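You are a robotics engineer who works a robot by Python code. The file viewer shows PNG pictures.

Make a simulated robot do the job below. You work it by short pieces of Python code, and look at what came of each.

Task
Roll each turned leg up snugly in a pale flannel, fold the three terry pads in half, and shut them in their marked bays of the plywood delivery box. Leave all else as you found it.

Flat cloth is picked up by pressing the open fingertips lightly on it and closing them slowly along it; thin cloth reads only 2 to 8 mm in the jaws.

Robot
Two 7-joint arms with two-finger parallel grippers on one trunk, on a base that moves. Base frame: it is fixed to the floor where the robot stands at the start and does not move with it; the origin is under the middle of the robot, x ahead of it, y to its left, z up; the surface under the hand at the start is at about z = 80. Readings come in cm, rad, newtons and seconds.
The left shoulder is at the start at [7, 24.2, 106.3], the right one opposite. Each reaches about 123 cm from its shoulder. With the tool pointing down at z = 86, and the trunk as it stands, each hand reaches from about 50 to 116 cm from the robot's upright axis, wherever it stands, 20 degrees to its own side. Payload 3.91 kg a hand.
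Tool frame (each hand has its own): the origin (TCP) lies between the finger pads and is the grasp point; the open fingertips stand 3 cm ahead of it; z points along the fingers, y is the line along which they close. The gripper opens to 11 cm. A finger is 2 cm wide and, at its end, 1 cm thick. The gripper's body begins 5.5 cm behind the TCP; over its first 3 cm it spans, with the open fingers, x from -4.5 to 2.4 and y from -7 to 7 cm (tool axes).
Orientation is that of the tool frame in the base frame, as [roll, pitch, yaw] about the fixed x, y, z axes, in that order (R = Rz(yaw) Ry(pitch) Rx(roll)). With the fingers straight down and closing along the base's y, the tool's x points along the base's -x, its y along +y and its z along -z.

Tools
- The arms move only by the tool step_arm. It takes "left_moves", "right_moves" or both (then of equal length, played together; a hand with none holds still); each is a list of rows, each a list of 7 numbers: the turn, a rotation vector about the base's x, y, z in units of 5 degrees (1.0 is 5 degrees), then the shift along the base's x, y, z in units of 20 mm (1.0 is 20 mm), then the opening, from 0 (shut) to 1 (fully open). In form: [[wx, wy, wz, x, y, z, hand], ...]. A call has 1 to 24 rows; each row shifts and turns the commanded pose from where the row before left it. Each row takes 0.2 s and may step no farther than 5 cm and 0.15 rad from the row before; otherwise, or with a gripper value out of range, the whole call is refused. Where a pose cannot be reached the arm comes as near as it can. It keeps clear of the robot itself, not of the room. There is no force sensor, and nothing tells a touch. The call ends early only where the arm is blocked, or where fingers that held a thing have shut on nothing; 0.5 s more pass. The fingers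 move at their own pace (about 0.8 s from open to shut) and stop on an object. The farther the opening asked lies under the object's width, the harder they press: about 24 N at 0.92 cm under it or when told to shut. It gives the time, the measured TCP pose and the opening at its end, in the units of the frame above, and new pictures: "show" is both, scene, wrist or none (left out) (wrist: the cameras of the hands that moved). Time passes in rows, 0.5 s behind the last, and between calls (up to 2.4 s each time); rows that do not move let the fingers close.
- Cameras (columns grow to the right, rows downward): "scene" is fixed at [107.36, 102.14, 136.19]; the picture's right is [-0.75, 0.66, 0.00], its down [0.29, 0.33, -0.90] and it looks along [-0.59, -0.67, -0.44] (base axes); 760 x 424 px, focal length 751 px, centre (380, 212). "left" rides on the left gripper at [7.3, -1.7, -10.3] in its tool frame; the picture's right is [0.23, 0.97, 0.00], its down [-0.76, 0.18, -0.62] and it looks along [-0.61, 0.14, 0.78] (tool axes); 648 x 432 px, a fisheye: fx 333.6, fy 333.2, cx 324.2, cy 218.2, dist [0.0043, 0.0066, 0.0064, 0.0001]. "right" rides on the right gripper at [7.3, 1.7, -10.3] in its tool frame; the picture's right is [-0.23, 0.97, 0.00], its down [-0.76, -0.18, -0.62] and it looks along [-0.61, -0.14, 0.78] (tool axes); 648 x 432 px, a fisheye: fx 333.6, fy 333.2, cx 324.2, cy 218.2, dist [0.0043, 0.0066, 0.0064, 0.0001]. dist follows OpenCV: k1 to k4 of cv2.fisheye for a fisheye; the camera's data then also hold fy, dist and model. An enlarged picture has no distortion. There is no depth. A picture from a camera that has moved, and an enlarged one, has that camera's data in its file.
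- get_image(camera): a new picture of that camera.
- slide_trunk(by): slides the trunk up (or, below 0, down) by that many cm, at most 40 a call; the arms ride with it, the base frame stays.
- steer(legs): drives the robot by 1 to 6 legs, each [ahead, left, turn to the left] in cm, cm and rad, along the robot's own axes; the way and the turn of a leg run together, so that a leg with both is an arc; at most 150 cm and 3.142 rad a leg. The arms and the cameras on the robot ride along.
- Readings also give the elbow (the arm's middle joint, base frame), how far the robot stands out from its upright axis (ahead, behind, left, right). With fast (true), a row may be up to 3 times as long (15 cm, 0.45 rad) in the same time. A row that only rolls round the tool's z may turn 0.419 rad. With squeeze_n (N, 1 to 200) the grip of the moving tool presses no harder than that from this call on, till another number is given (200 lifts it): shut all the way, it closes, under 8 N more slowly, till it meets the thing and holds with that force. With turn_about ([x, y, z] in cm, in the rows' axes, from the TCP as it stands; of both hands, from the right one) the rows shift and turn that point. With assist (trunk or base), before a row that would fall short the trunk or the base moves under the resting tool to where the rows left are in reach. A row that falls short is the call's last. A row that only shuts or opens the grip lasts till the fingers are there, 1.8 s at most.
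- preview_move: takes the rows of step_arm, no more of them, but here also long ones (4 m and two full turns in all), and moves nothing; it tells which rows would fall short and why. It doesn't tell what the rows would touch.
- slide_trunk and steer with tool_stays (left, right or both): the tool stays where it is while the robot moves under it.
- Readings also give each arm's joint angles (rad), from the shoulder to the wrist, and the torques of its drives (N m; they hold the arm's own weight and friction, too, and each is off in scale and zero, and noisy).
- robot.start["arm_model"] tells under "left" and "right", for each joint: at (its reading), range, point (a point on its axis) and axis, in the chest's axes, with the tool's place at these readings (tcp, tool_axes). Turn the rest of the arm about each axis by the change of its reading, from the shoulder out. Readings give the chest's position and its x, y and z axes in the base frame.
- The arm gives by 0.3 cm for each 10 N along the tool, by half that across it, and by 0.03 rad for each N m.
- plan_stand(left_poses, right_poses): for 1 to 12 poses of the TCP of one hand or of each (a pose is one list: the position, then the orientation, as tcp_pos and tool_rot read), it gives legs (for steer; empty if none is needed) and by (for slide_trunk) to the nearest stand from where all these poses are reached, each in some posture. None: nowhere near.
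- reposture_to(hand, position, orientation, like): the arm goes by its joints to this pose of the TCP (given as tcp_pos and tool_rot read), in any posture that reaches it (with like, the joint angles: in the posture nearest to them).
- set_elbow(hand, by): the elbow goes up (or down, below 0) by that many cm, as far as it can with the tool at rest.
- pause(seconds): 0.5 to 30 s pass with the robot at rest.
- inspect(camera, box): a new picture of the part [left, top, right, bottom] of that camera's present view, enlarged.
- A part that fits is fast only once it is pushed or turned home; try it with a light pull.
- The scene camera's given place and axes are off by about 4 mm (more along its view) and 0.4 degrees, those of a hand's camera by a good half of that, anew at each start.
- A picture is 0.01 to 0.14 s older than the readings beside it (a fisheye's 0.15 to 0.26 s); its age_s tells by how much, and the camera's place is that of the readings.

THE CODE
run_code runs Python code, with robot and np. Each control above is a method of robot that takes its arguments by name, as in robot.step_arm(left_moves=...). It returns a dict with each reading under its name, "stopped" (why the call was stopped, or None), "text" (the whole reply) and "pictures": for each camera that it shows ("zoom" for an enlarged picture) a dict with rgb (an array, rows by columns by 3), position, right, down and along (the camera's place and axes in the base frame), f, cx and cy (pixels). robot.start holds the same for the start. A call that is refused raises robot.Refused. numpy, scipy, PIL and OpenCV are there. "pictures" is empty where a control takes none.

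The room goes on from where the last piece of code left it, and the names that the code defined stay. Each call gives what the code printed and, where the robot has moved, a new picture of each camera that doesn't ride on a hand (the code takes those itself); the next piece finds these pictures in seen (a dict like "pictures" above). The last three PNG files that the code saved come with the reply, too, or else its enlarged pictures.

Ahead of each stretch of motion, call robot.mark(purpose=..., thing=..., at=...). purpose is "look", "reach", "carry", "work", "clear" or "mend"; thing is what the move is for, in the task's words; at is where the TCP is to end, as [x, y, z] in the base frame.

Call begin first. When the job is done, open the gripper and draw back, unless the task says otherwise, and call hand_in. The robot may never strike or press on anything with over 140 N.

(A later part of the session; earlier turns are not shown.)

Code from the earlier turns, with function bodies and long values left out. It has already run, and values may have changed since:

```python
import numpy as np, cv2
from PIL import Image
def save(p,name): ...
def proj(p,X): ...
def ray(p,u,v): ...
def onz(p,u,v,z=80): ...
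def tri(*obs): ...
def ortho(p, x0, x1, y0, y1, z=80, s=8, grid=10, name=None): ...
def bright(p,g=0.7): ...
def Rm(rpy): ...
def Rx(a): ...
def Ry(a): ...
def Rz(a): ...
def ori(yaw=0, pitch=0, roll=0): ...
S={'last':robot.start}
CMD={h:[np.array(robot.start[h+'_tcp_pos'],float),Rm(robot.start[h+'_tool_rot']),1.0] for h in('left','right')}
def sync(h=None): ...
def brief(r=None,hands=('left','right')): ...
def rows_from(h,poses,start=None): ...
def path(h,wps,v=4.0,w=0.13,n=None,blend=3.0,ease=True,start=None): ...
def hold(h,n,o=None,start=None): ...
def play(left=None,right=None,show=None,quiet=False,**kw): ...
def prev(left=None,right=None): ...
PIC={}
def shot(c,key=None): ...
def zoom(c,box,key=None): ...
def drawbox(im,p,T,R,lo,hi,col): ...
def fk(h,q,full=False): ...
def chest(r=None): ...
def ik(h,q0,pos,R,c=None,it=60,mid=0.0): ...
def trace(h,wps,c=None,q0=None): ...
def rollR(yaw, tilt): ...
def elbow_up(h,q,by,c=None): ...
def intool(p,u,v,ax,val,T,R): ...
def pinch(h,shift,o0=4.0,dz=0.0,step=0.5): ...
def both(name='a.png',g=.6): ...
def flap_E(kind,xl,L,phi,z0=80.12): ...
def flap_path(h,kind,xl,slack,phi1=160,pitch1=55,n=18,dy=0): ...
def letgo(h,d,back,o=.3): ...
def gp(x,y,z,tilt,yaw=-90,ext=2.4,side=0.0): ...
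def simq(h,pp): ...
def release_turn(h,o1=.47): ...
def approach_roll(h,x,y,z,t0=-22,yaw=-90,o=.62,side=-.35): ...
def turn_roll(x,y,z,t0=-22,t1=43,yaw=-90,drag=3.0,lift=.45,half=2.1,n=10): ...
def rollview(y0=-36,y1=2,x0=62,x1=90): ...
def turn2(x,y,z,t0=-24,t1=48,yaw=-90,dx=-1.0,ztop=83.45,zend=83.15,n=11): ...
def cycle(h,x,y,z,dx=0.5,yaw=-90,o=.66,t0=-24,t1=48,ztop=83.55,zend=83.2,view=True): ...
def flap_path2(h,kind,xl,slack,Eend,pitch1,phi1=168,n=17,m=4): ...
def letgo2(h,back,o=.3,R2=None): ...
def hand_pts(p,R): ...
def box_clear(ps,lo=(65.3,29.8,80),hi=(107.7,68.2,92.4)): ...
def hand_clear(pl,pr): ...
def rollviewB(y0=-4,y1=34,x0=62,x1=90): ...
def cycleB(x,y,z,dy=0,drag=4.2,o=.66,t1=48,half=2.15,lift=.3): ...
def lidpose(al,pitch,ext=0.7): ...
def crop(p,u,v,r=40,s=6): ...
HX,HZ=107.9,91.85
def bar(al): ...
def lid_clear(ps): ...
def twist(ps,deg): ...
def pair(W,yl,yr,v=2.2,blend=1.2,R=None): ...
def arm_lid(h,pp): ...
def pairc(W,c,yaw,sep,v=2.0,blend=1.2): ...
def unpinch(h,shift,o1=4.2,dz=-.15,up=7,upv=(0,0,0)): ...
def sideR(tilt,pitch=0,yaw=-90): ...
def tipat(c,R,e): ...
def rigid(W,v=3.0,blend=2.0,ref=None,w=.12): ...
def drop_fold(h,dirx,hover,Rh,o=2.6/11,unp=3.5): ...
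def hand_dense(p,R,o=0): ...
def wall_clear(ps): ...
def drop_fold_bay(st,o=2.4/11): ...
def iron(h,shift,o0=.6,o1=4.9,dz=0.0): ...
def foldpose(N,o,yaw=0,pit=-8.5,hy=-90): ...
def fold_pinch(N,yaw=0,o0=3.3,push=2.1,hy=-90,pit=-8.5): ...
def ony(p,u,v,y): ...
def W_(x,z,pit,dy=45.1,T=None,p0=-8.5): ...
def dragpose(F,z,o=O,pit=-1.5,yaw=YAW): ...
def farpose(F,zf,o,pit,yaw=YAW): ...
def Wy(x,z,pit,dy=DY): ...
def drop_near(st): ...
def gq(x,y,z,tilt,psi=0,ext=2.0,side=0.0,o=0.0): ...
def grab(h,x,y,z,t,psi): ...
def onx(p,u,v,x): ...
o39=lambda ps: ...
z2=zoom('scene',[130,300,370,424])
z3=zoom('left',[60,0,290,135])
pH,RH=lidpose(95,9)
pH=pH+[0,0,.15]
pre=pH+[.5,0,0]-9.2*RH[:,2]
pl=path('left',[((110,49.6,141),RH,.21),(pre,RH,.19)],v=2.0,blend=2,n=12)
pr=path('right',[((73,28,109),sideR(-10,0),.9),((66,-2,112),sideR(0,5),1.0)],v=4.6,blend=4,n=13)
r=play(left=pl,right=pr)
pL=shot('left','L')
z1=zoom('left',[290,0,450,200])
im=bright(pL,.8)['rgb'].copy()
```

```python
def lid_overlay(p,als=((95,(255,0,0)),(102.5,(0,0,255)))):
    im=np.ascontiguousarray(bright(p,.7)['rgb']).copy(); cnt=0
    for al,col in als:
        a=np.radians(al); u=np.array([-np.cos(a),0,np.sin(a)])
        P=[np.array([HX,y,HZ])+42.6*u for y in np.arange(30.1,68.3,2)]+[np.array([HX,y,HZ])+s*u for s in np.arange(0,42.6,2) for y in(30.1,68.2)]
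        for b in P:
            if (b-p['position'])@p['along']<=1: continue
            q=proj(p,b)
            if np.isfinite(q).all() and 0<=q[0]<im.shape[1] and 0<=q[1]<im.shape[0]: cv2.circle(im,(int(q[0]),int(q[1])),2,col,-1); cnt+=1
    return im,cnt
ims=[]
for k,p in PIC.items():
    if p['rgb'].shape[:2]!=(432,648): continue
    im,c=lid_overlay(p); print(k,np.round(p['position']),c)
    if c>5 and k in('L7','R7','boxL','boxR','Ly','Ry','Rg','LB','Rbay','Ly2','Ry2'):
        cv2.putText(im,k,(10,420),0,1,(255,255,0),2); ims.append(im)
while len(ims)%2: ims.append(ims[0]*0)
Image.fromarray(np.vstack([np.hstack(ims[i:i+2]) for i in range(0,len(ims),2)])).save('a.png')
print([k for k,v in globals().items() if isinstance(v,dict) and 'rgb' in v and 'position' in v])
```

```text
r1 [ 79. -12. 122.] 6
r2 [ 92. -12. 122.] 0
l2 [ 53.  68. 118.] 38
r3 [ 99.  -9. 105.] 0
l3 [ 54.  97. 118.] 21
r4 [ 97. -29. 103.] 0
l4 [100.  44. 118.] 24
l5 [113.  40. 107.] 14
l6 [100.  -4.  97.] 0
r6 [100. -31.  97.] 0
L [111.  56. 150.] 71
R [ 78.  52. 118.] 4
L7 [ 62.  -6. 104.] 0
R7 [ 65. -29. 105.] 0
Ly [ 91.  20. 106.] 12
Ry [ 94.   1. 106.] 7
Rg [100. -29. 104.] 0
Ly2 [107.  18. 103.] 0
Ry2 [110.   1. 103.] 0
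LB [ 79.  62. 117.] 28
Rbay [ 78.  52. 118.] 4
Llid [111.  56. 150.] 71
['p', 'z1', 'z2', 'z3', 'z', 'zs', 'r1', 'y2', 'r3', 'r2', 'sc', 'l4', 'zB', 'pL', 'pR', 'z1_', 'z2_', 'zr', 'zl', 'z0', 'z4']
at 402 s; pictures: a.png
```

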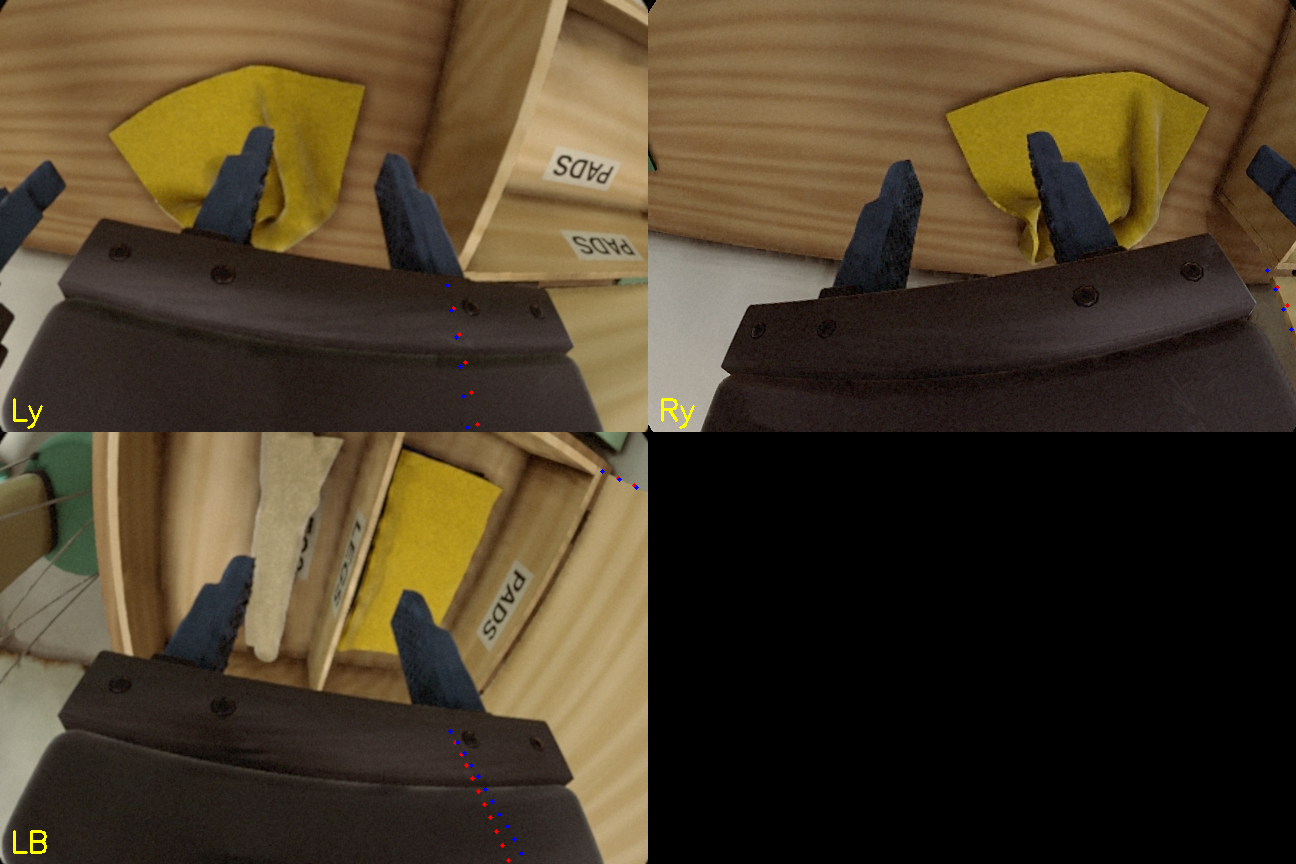

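```python
cur={'left':shot('left'),'right':shot('right')}
def cam_at(h,pos,R):
    p=cur[h]; P0=np.array(S['last'][h+'_tcp_pos']); R0=Rm(S['last'][h+'_tool_rot']); M=R@R0.T
    q=dict(p); q['position']=np.array(pos)+M@(np.array(p['position'])-P0)
    for k in('right','down','along'): q[k]=M@np.array(p[k])
    return q
def ang_side(c,pts,y):
    out=[]
    for u,v in pts:
        X=ony(c,u,v,y); out.append((round(float(180-np.degrees(np.arctan2(X[2]-HZ,X[0]-HX))),1),tuple(np.round(X[[0,2]],1).tolist())))
    return out
print('337',ang_side(cam_at('right',(95.09,39.46,103.33),sideR(0,0)),[(514,197),(560,240),(607,285)],30.1))
print('367',ang_side(cam_at('right',(92.59,39.17,101.62),sideR(0,1)),[(542,197),(600,247),(646,290)],30.1))
def ang_top(c,pts):
    out=[]
    for u,v in pts:
        d=ray(c,u,v); o=c['position']-[HX,0,HZ]; A=d[0]**2+d[2]**2; B=o[0]*d[0]+o[2]*d[2]; C=o[0]**2+o[2]**2-42.6**2
        t=(-B-np.sqrt(B*B-A*C))/A; X=o+t*d; out.append((round(float(180-np.degrees(np.arctan2(X[2],X[0]))),1),round(float(X[1]),1)))
    return out
print('392',ang_top(cam_at('left',(103.9,50.35,140.91),rollR(-90,9)),[(553,2),(490,145),(432,255)]))
print('now outer',ang_top(z1,[(408,3),(310,300),(215,640)]),'inner',ang_top(z1,[(380,3),(288,300),(195,640)]))
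# bar: ray through its centre line meets the circle of the bar
for u,v in[(380,225),(330,380),(290,495)]:
    d=ray(z1,u,v); o=z1['position']-[HX,0,HZ]; rr=np.hypot(38.45,4.42); A=d[0]**2+d[2]**2; B=o[0]*d[0]+o[2]*d[2]; C=o[0]**2+o[2]**2-rr**2
    t=(-B-np.sqrt(B*B-A*C))/A; X=o+t*d; print(np.round(X+[HX,0,HZ],2),round(180-np.degrees(np.arctan2(X[2],X[0]))-np.degrees(np.arctan2(4.42,38.45)),1))
```

```text
337 [(107.3, (108.5, 93.9)), (104.0, (109.8, 99.4)), (104.5, (111.1, 104.0))]
367 [(104.0, (108.3, 93.4)), (103.4, (109.8, 99.8)), (103.7, (110.9, 104.1))]
392 [(102.6, 62.3), (102.4, 51.3), (102.7, 40.4)]
now outer [(103.1, 57.1), (102.9, 52.7), (103.2, 44.8)] inner [(102.4, 57.0), (102.3, 52.6), (102.5, 44.9)]
[120.3   53.5  128.51] 102.1
[120.37  49.87 128.49] 102.2
[120.33  46.61 128.5 ] 102.2
at 402 s; pictures: none, as the robot has not moved
```

```python
def corner(al):
    a=np.radians(al); u=np.array([-np.cos(a),0,np.sin(a)]); n=np.array([np.sin(a),0,np.cos(a)])
    return np.array([HX,49.4,HZ])+42.6*u+0.55*n
def hookpose(al,pit,gap=0.0,d=1.6,o=2.6):
    R=rollR(-90,pit); return (corner(al)+gap*R[:,1]-(3-d)*R[:,2]-o/2*R[:,1],R,o/11)
print(corner(102.4),corner(89),rollR(-90,17)[:,1])
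pl=path('left',[hookpose(102.4,17,.65,d=-1.2),hookpose(102.4,17,.65)],v=1.3,w=.07,blend=.8)
print(len(pl),[round(hand_dense(*q)[:,0].max(),1) for q in pl]); print([np.round(q[0]+3*q[1][:,2],1)[[0,2]].tolist() for q in pl])
r=prev(pl); simq('left',pl)
```

```text
[117.58489469  49.4        133.33813463] [107.70644372  49.4        134.45311064] [9.56304756e-01 2.22044605e-16 2.92371705e-01]
6 [np.float64(119.9), np.float64(120.0), np.float64(120.1), np.float64(120.4), np.float64(120.7), np.float64(120.9)]
[[115.4, 136.2], [116.0, 135.2], [116.6, 134.2], [117.0, 133.2], [117.3, 132.1], [117.4, 131.6]]
every row is in reach
left q [ 1.97  0.43 -1.72  0.95  1.71 -1.53 -1.05] elbow [ 67.  71. 141.] min [ 67.  68. 141.] max [ 68.  71. 143.] wrist [111.  49. 153.] e 0.00
at 402 s; pictures: scene
```

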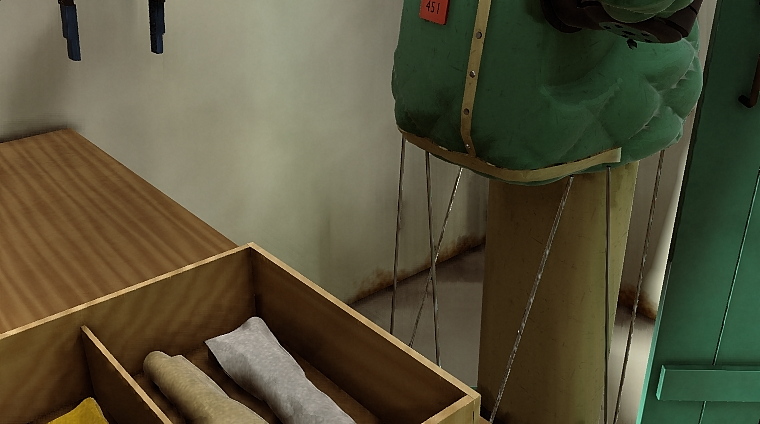

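```python
robot.mark(purpose='reach',thing='lid of the delivery box',at=[float(v) for v in np.round(pl[-1][0],1)])
r=play(left=pl,squeeze_n=14)
pL=shot('left','L'); save(bright(pL,.8),'a.png')
```

```text
left pos [116.45  49.28 134.37] err [-0.1  -0.12 -0.12] rerr [-0.3  0.1 -0.2] open 2.58 q [ 1.99  0.44 -1.73  0.98  1.72 -1.53 -1.03] elb [66.5, 72.2, 141.2]
t 404.2 stopped None chest [14.12, 28.36, 121.07] base [12.58, 28.88, -0.003]
at 404 s; pictures: scene, a.png
```

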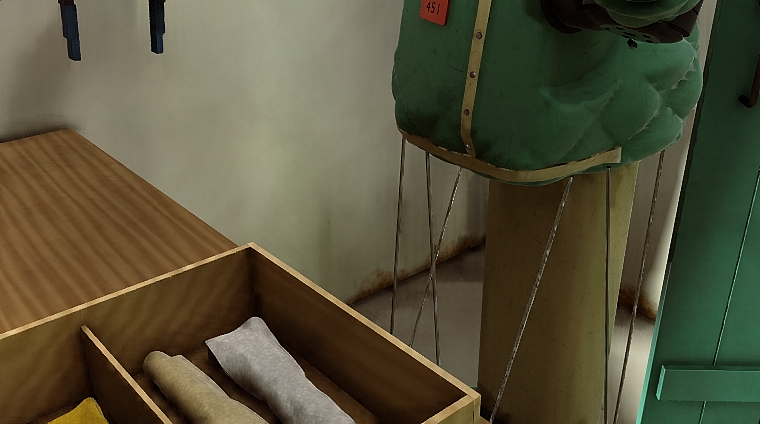

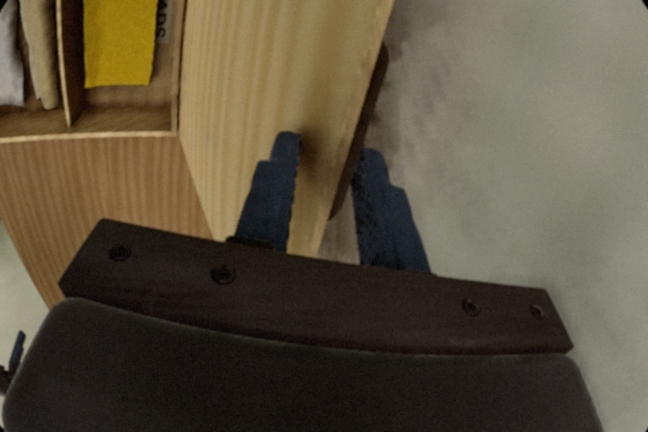

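```python
als=[102.4,101.3,99.5,97.3,95.0,92.9,91.3,90.2,89.6,89.3]
pl=[hookpose(a,float(np.interp(a,[89.3,102.4],[4,17])),d=1.8) for a in als]
pl+=[pl[-1],hookpose(89.3,4,.8,d=1.7)]
robot.mark(purpose='work',thing='lid of the delivery box',at=[float(v) for v in np.round(pl[-1][0],1)])
r=play(left=pl)
pL=shot('left','L'); save(bright(pL,.8),'a.png')
z1=zoom('left',[270,0,470,240]); save(bright(z1,.8),'b.png')
```

```text
left pos [107.25  49.16 135.66] err [-0.09 -0.24 -0.06] rerr [-0.3 -0.4 -0.2] open 2.58 q [ 2.03  0.52 -1.71  1.16  1.86 -1.74 -0.93] elb [64.0, 76.2, 142.4]
t 407.1 stopped None chest [14.11, 28.33, 121.09] base [12.58, 28.88, -0.003]
at 407 s; pictures: scene, a.png, b.png
```

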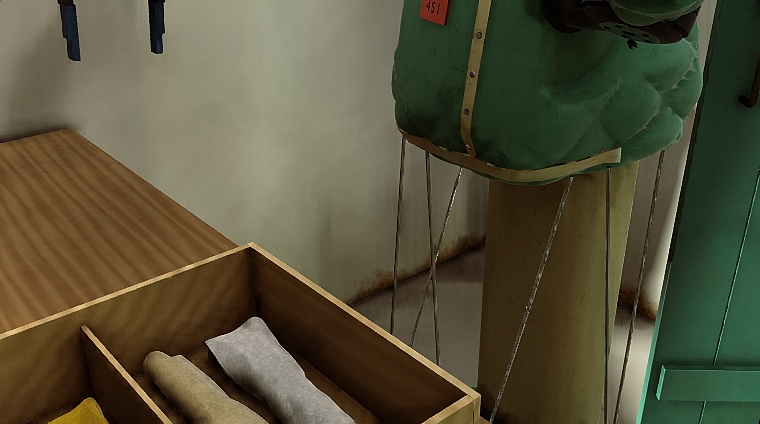

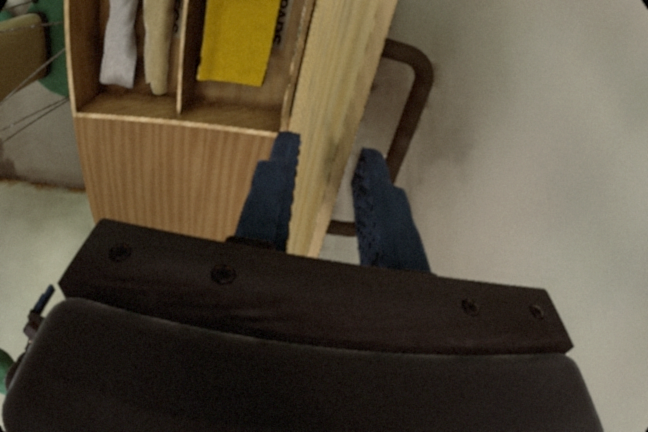

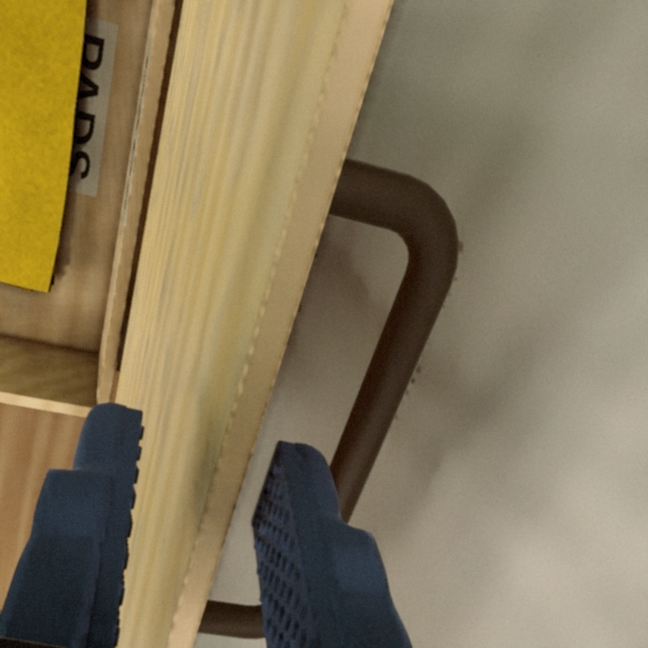

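```python
z2=zoom('left',[270,0,470,240]); save(bright(z2,.8),'a.png')
def edge_u(z,v):
    row=z['rgb'][v-2:v+3].astype(float).mean(0); s=(row[:,0]-row[:,2])/(row.sum(1)+1)
    g=np.convolve(s,[1,1,1,0,-1,-1,-1],'same'); lo=150; return lo+int(np.argmin(g[lo:460]))
for v in(30,100,300,400): print(v,edge_u(z1,v),edge_u(z2,v))
print(ang_top(z2,[(edge_u(z2,v),v) for v in(30,100,300,400)]))
def bar_ang(z,u,v):
    d=ray(z,u,v); o=z['position']-[HX,0,HZ]; rr=np.hypot(38.45,4.42); A=d[0]**2+d[2]**2; B=o[0]*d[0]+o[2]*d[2]; C=o[0]**2+o[2]**2-rr**2
    t=(-B-np.sqrt(B*B-A*C))/A; X=o+t*d; return np.round(X+[HX,0,HZ],2),round(180-np.degrees(np.arctan2(X[2],X[0]))-np.degrees(np.arctan2(4.42,38.45)),1)
for u,v in[(430,270),(392,370),(355,465)]: print(bar_ang(z1,u,v))
```

```text
30 177 177
100 165 165
300 443 443
400 399 399
[(86.9, 56.3), (86.9, 55.5), (93.3, 53.9), (93.3, 52.2)]
(array([111.75,  53.54, 130.36]), np.float64(89.1))
(array([111.82,  51.38, 130.35]), np.float64(89.3))
(array([111.87,  48.93, 130.35]), np.float64(89.3))
at 407 s; pictures: a.png
```

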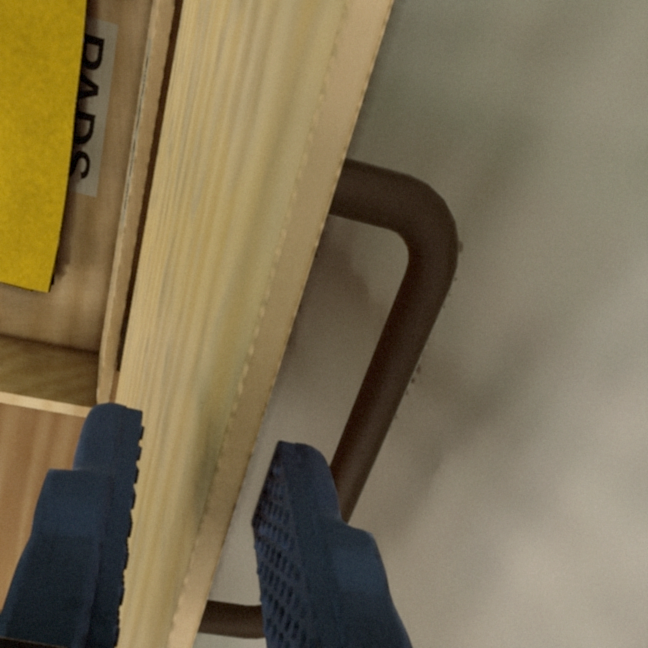

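```python
AL=89.3; pH,RH=lidpose(AL,3); pH=pH+[.08,.15,.1]
p,R,o=CMD['left']
pl=[(p+[.05,0,.9],R,o),(p+[.1,0,2.3],R,o),(p+[.7,0,3.1],R,o),(p+[2.4,0,3.3],R,.22),(pH+[.05,0,7.6],RH,.21),(pH+[.1,0,6.0],RH,.21),(pH+[.1,0,3.6],RH,.21),(pH+[.05,0,1.3],RH,.21),(pH,RH,.21)]
for q in pl:
    X=hand_dense(*q); lo=np.array([107.15,30,92]); hi=np.array([107.75,68,134.5])
    print(np.round(q[0]+3*q[1][:,2],1)[[0,2]],round(np.linalg.norm(np.maximum(0,np.maximum(lo-X,X-hi)),axis=1).min(),2))
print(bar(AL))
```

```text
[107.6 133.6] 0.85
[107.6 135. ] 0.91
[108.2 135.8] 1.25
[109.9 136. ] 1.37
[112.1 135.8] 2.48
[112.2 134.2] 2.25
[112.2 131.8] 1.62
[112.1 129.5] 1.43
[112.1 128.2] 1.33
[111.84992645  49.4        130.35112961]
at 407 s; pictures: none, as the robot has not moved
```

```python
pl2=pl+[(pH,RH,0.0)]*3
robot.mark(purpose='reach',thing='handle of the delivery box lid',at=[float(v) for v in np.round(pH,1)])
r=play(left=pl2)
pL=shot('left','L'); save(bright(pL,.8),'a.png')
```

```text
left pos [111.76  49.34 131.14] err [-0.13 -0.21 -0.01] rerr [-0.1 -0.1 -0.5] open 0.99 q [ 1.97  0.45 -1.73  1.03  1.84 -1.72 -1.01] elb [66.5, 73.2, 140.0]
t 410.8 stopped None chest [14.1, 28.34, 121.01] base [12.58, 28.88, -0.003]
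at 411 s; pictures: scene, a.png
```

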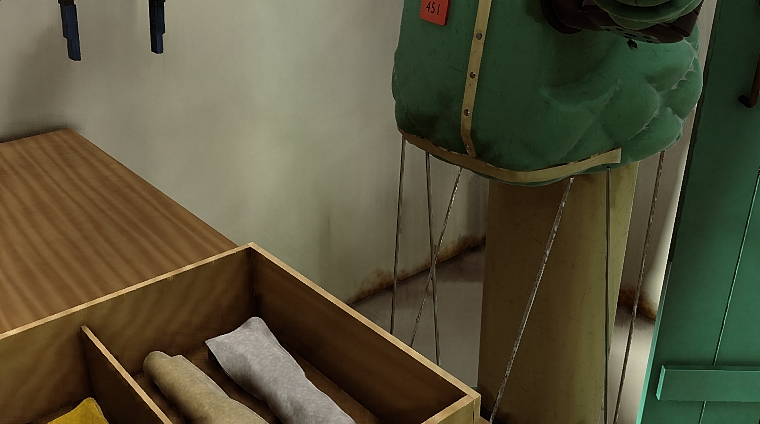

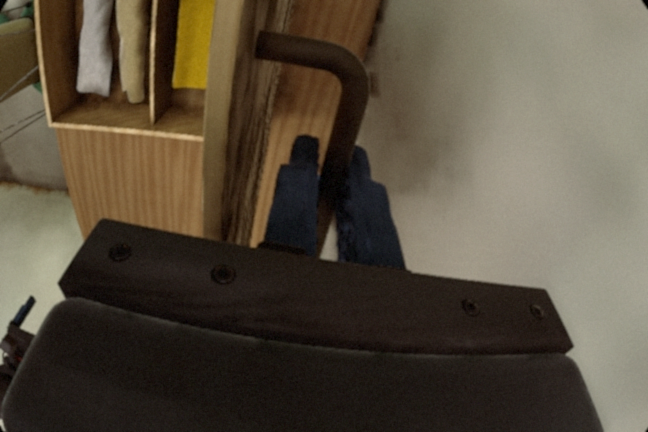

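```python
steps=np.r_[1.5,3.2,[4.9]*15,4.0,2.8,2.0,1.2,.7,.4]; steps*=AL/steps.sum(); als=AL-np.cumsum(steps)
pl=[]
for a in als:
    p,R=lidpose(a,float(np.interp(a,[55,89.3],[10,3]))); pl.append((p+[.08*a/AL,.15,.1*a/AL],R,0.0))
print(len(pl),np.round(als,1)); simq('left',pl)
r=robot.preview_move(left_moves=rows_from('left',pl)); print(r['text']); assert 'every row' in r['text']
robot.mark(purpose='work',thing='lid of the delivery box',at=[float(v) for v in np.round(pl[-1][0],1)])
r=play(left=pl)
print(r['left_joint torques'])
pL=shot('left','L'); save(bright(pL,.8),'a.png')
```

```text
23 [87.8 84.6 79.7 74.8 69.9 65.  60.1 55.2 50.3 45.4 40.5 35.6 30.7 25.8
 20.9 16.  11.1  7.1  4.3  2.3  1.1  0.4  0. ]
left q [ 1.78  1.02 -1.94  2.37  1.33 -1.32 -0.18] elbow [ 52.  96. 127.] min [ 51.  73. 127.] max [ 67.  96. 140.] wrist [ 66.  50. 116.] e 0.00
every row is in reach
left pos [69.27 49.46 96.89] err [-0.06 -0.09 -0.07] rerr [-0.1 -0.4 -0.3] open 0.99 q [ 1.78  1.01 -1.94  2.39  1.32 -1.32 -0.17] elb [51.4, 96.6, 126.6]
t 415.7 stopped None chest [13.91, 28.48, 121.07] base [12.58, 28.88, -0.003]
[39.05, -4.27, 18.72, 2.04, 0.83, -0.09, -0.09]
at 416 s; pictures: scene, a.png
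```

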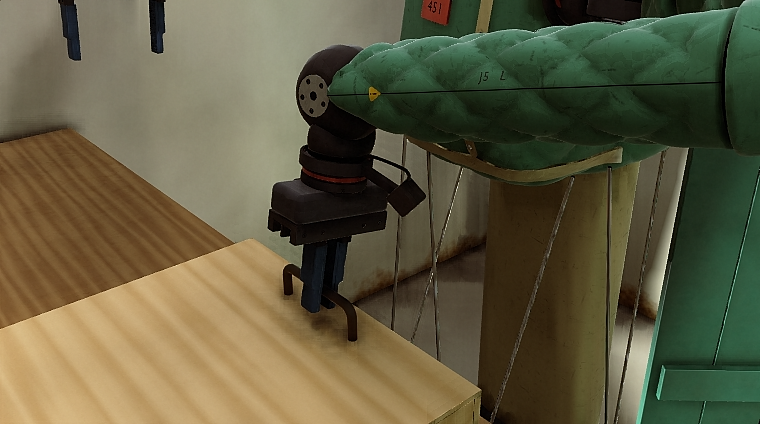

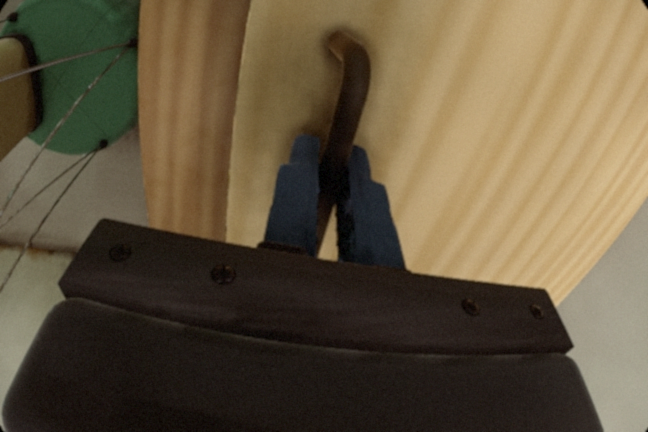

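```python
p,R,_=CMD['left']
pl=[(p,R,.25),(p-.3*R[:,2],R,.4)]
pl+=path('left',[(p-7*R[:,2],R,.7),((66,46,114),rollR(-90,5),1.0)],v=3.5,blend=2,start=pl[-1])
simq('left',pl)
robot.mark(purpose='clear',thing='lid of the delivery box',at=[66,46,114])
r=play(left=pl,squeeze_n=200)
pL,pR=both('a.png',.8)
z=zoom('scene',[410,370,510,424]); save(bright(z,.7),'b.png')
print(np.round(proj(shot('scene'),np.array([[69.45,49.4,96.27],[65.4,68.2,92.4],[65.4,30.1,92.4]])),0))
```

```text
left q [ 2.    0.96 -1.76  2.37  1.77 -1.49 -0.18] elbow [ 52.  94. 135.] min [ 50.  94. 127.] max [ 52.  97. 135.] wrist [ 64.  46. 133.] e 0.00
left pos [ 65.87  45.83 113.99] err [-0.13 -0.17 -0.01] rerr [-0.2  0.1 -0.3] open 11.0 q [ 2.01  0.95 -1.75  2.39  1.78 -1.49 -0.16] elb [51.5, 94.6, 135.1]
t 418.4 stopped None chest [13.86, 28.47, 121.09] base [12.58, 28.88, -0.003]
[[318. 282.]
 [483. 387.]
 [251. 235.]]
at 418 s; pictures: scene, a.png, b.png
```

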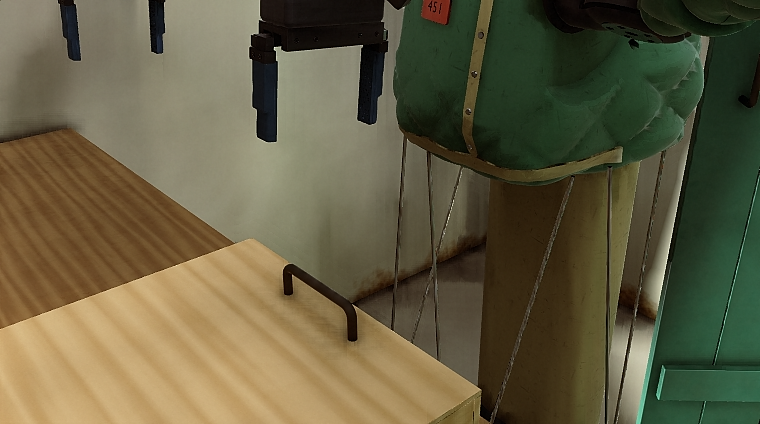

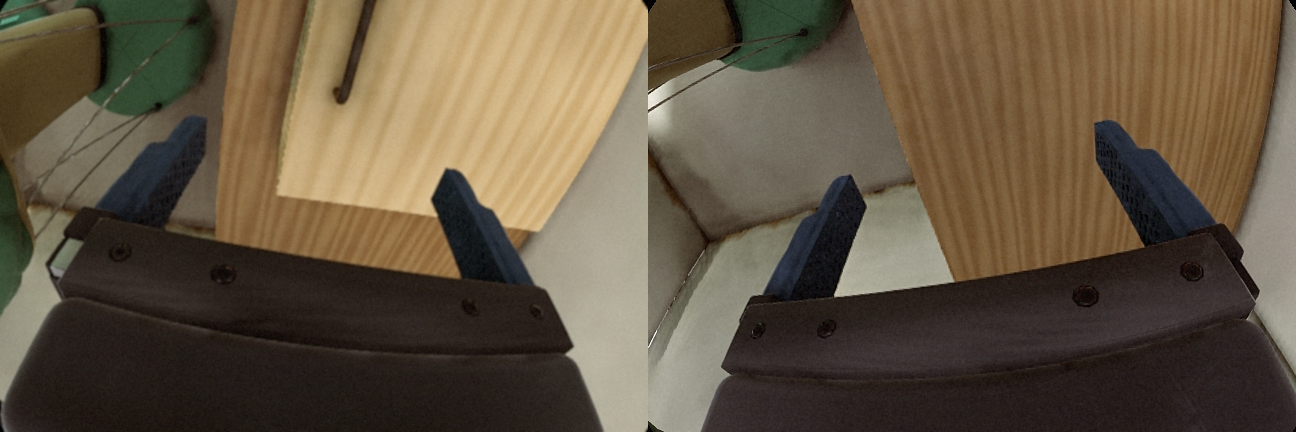

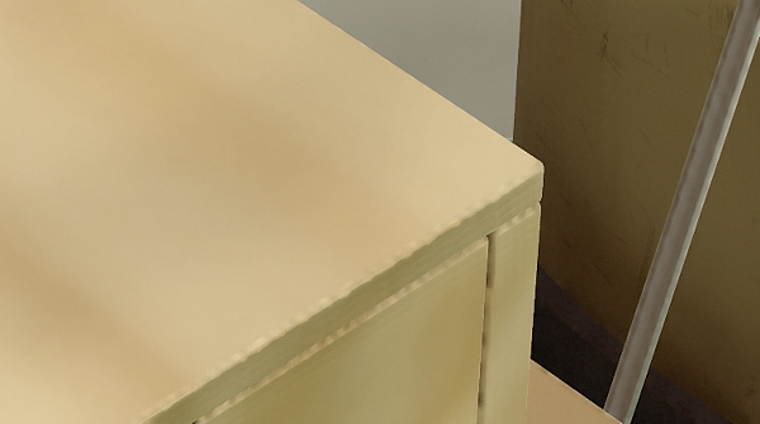

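```python
s0=robot.start['pictures']['scene']['rgb']; s1=shot('scene')['rgb']
Image.fromarray(np.vstack([s0,s1])).save('a.png')
```

```text
at 418 s; pictures: a.png
```

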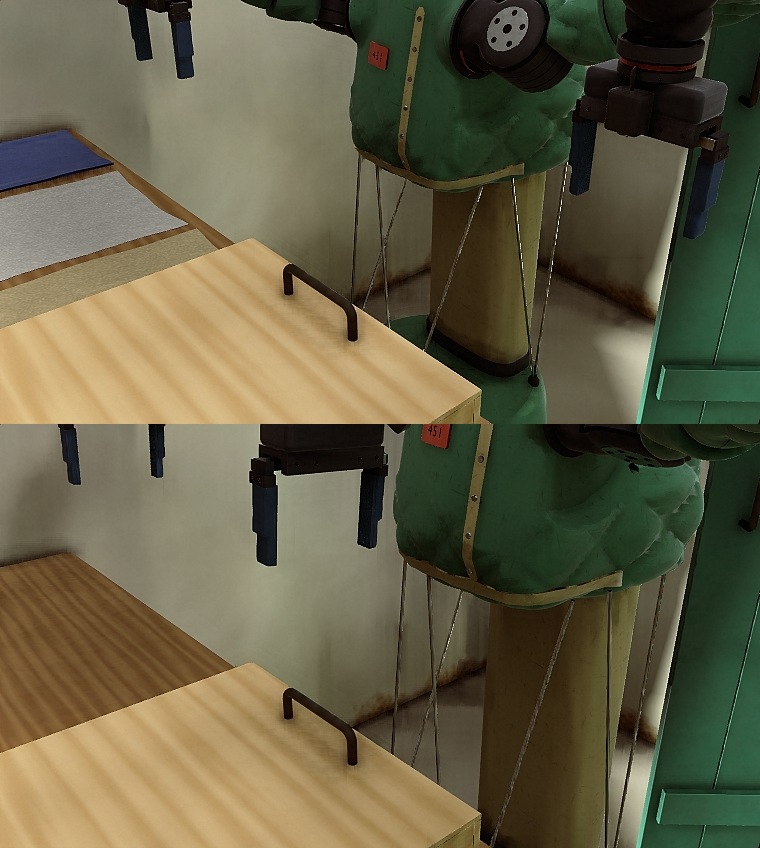

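Request:
hand_in()

```text
Handed in.
```

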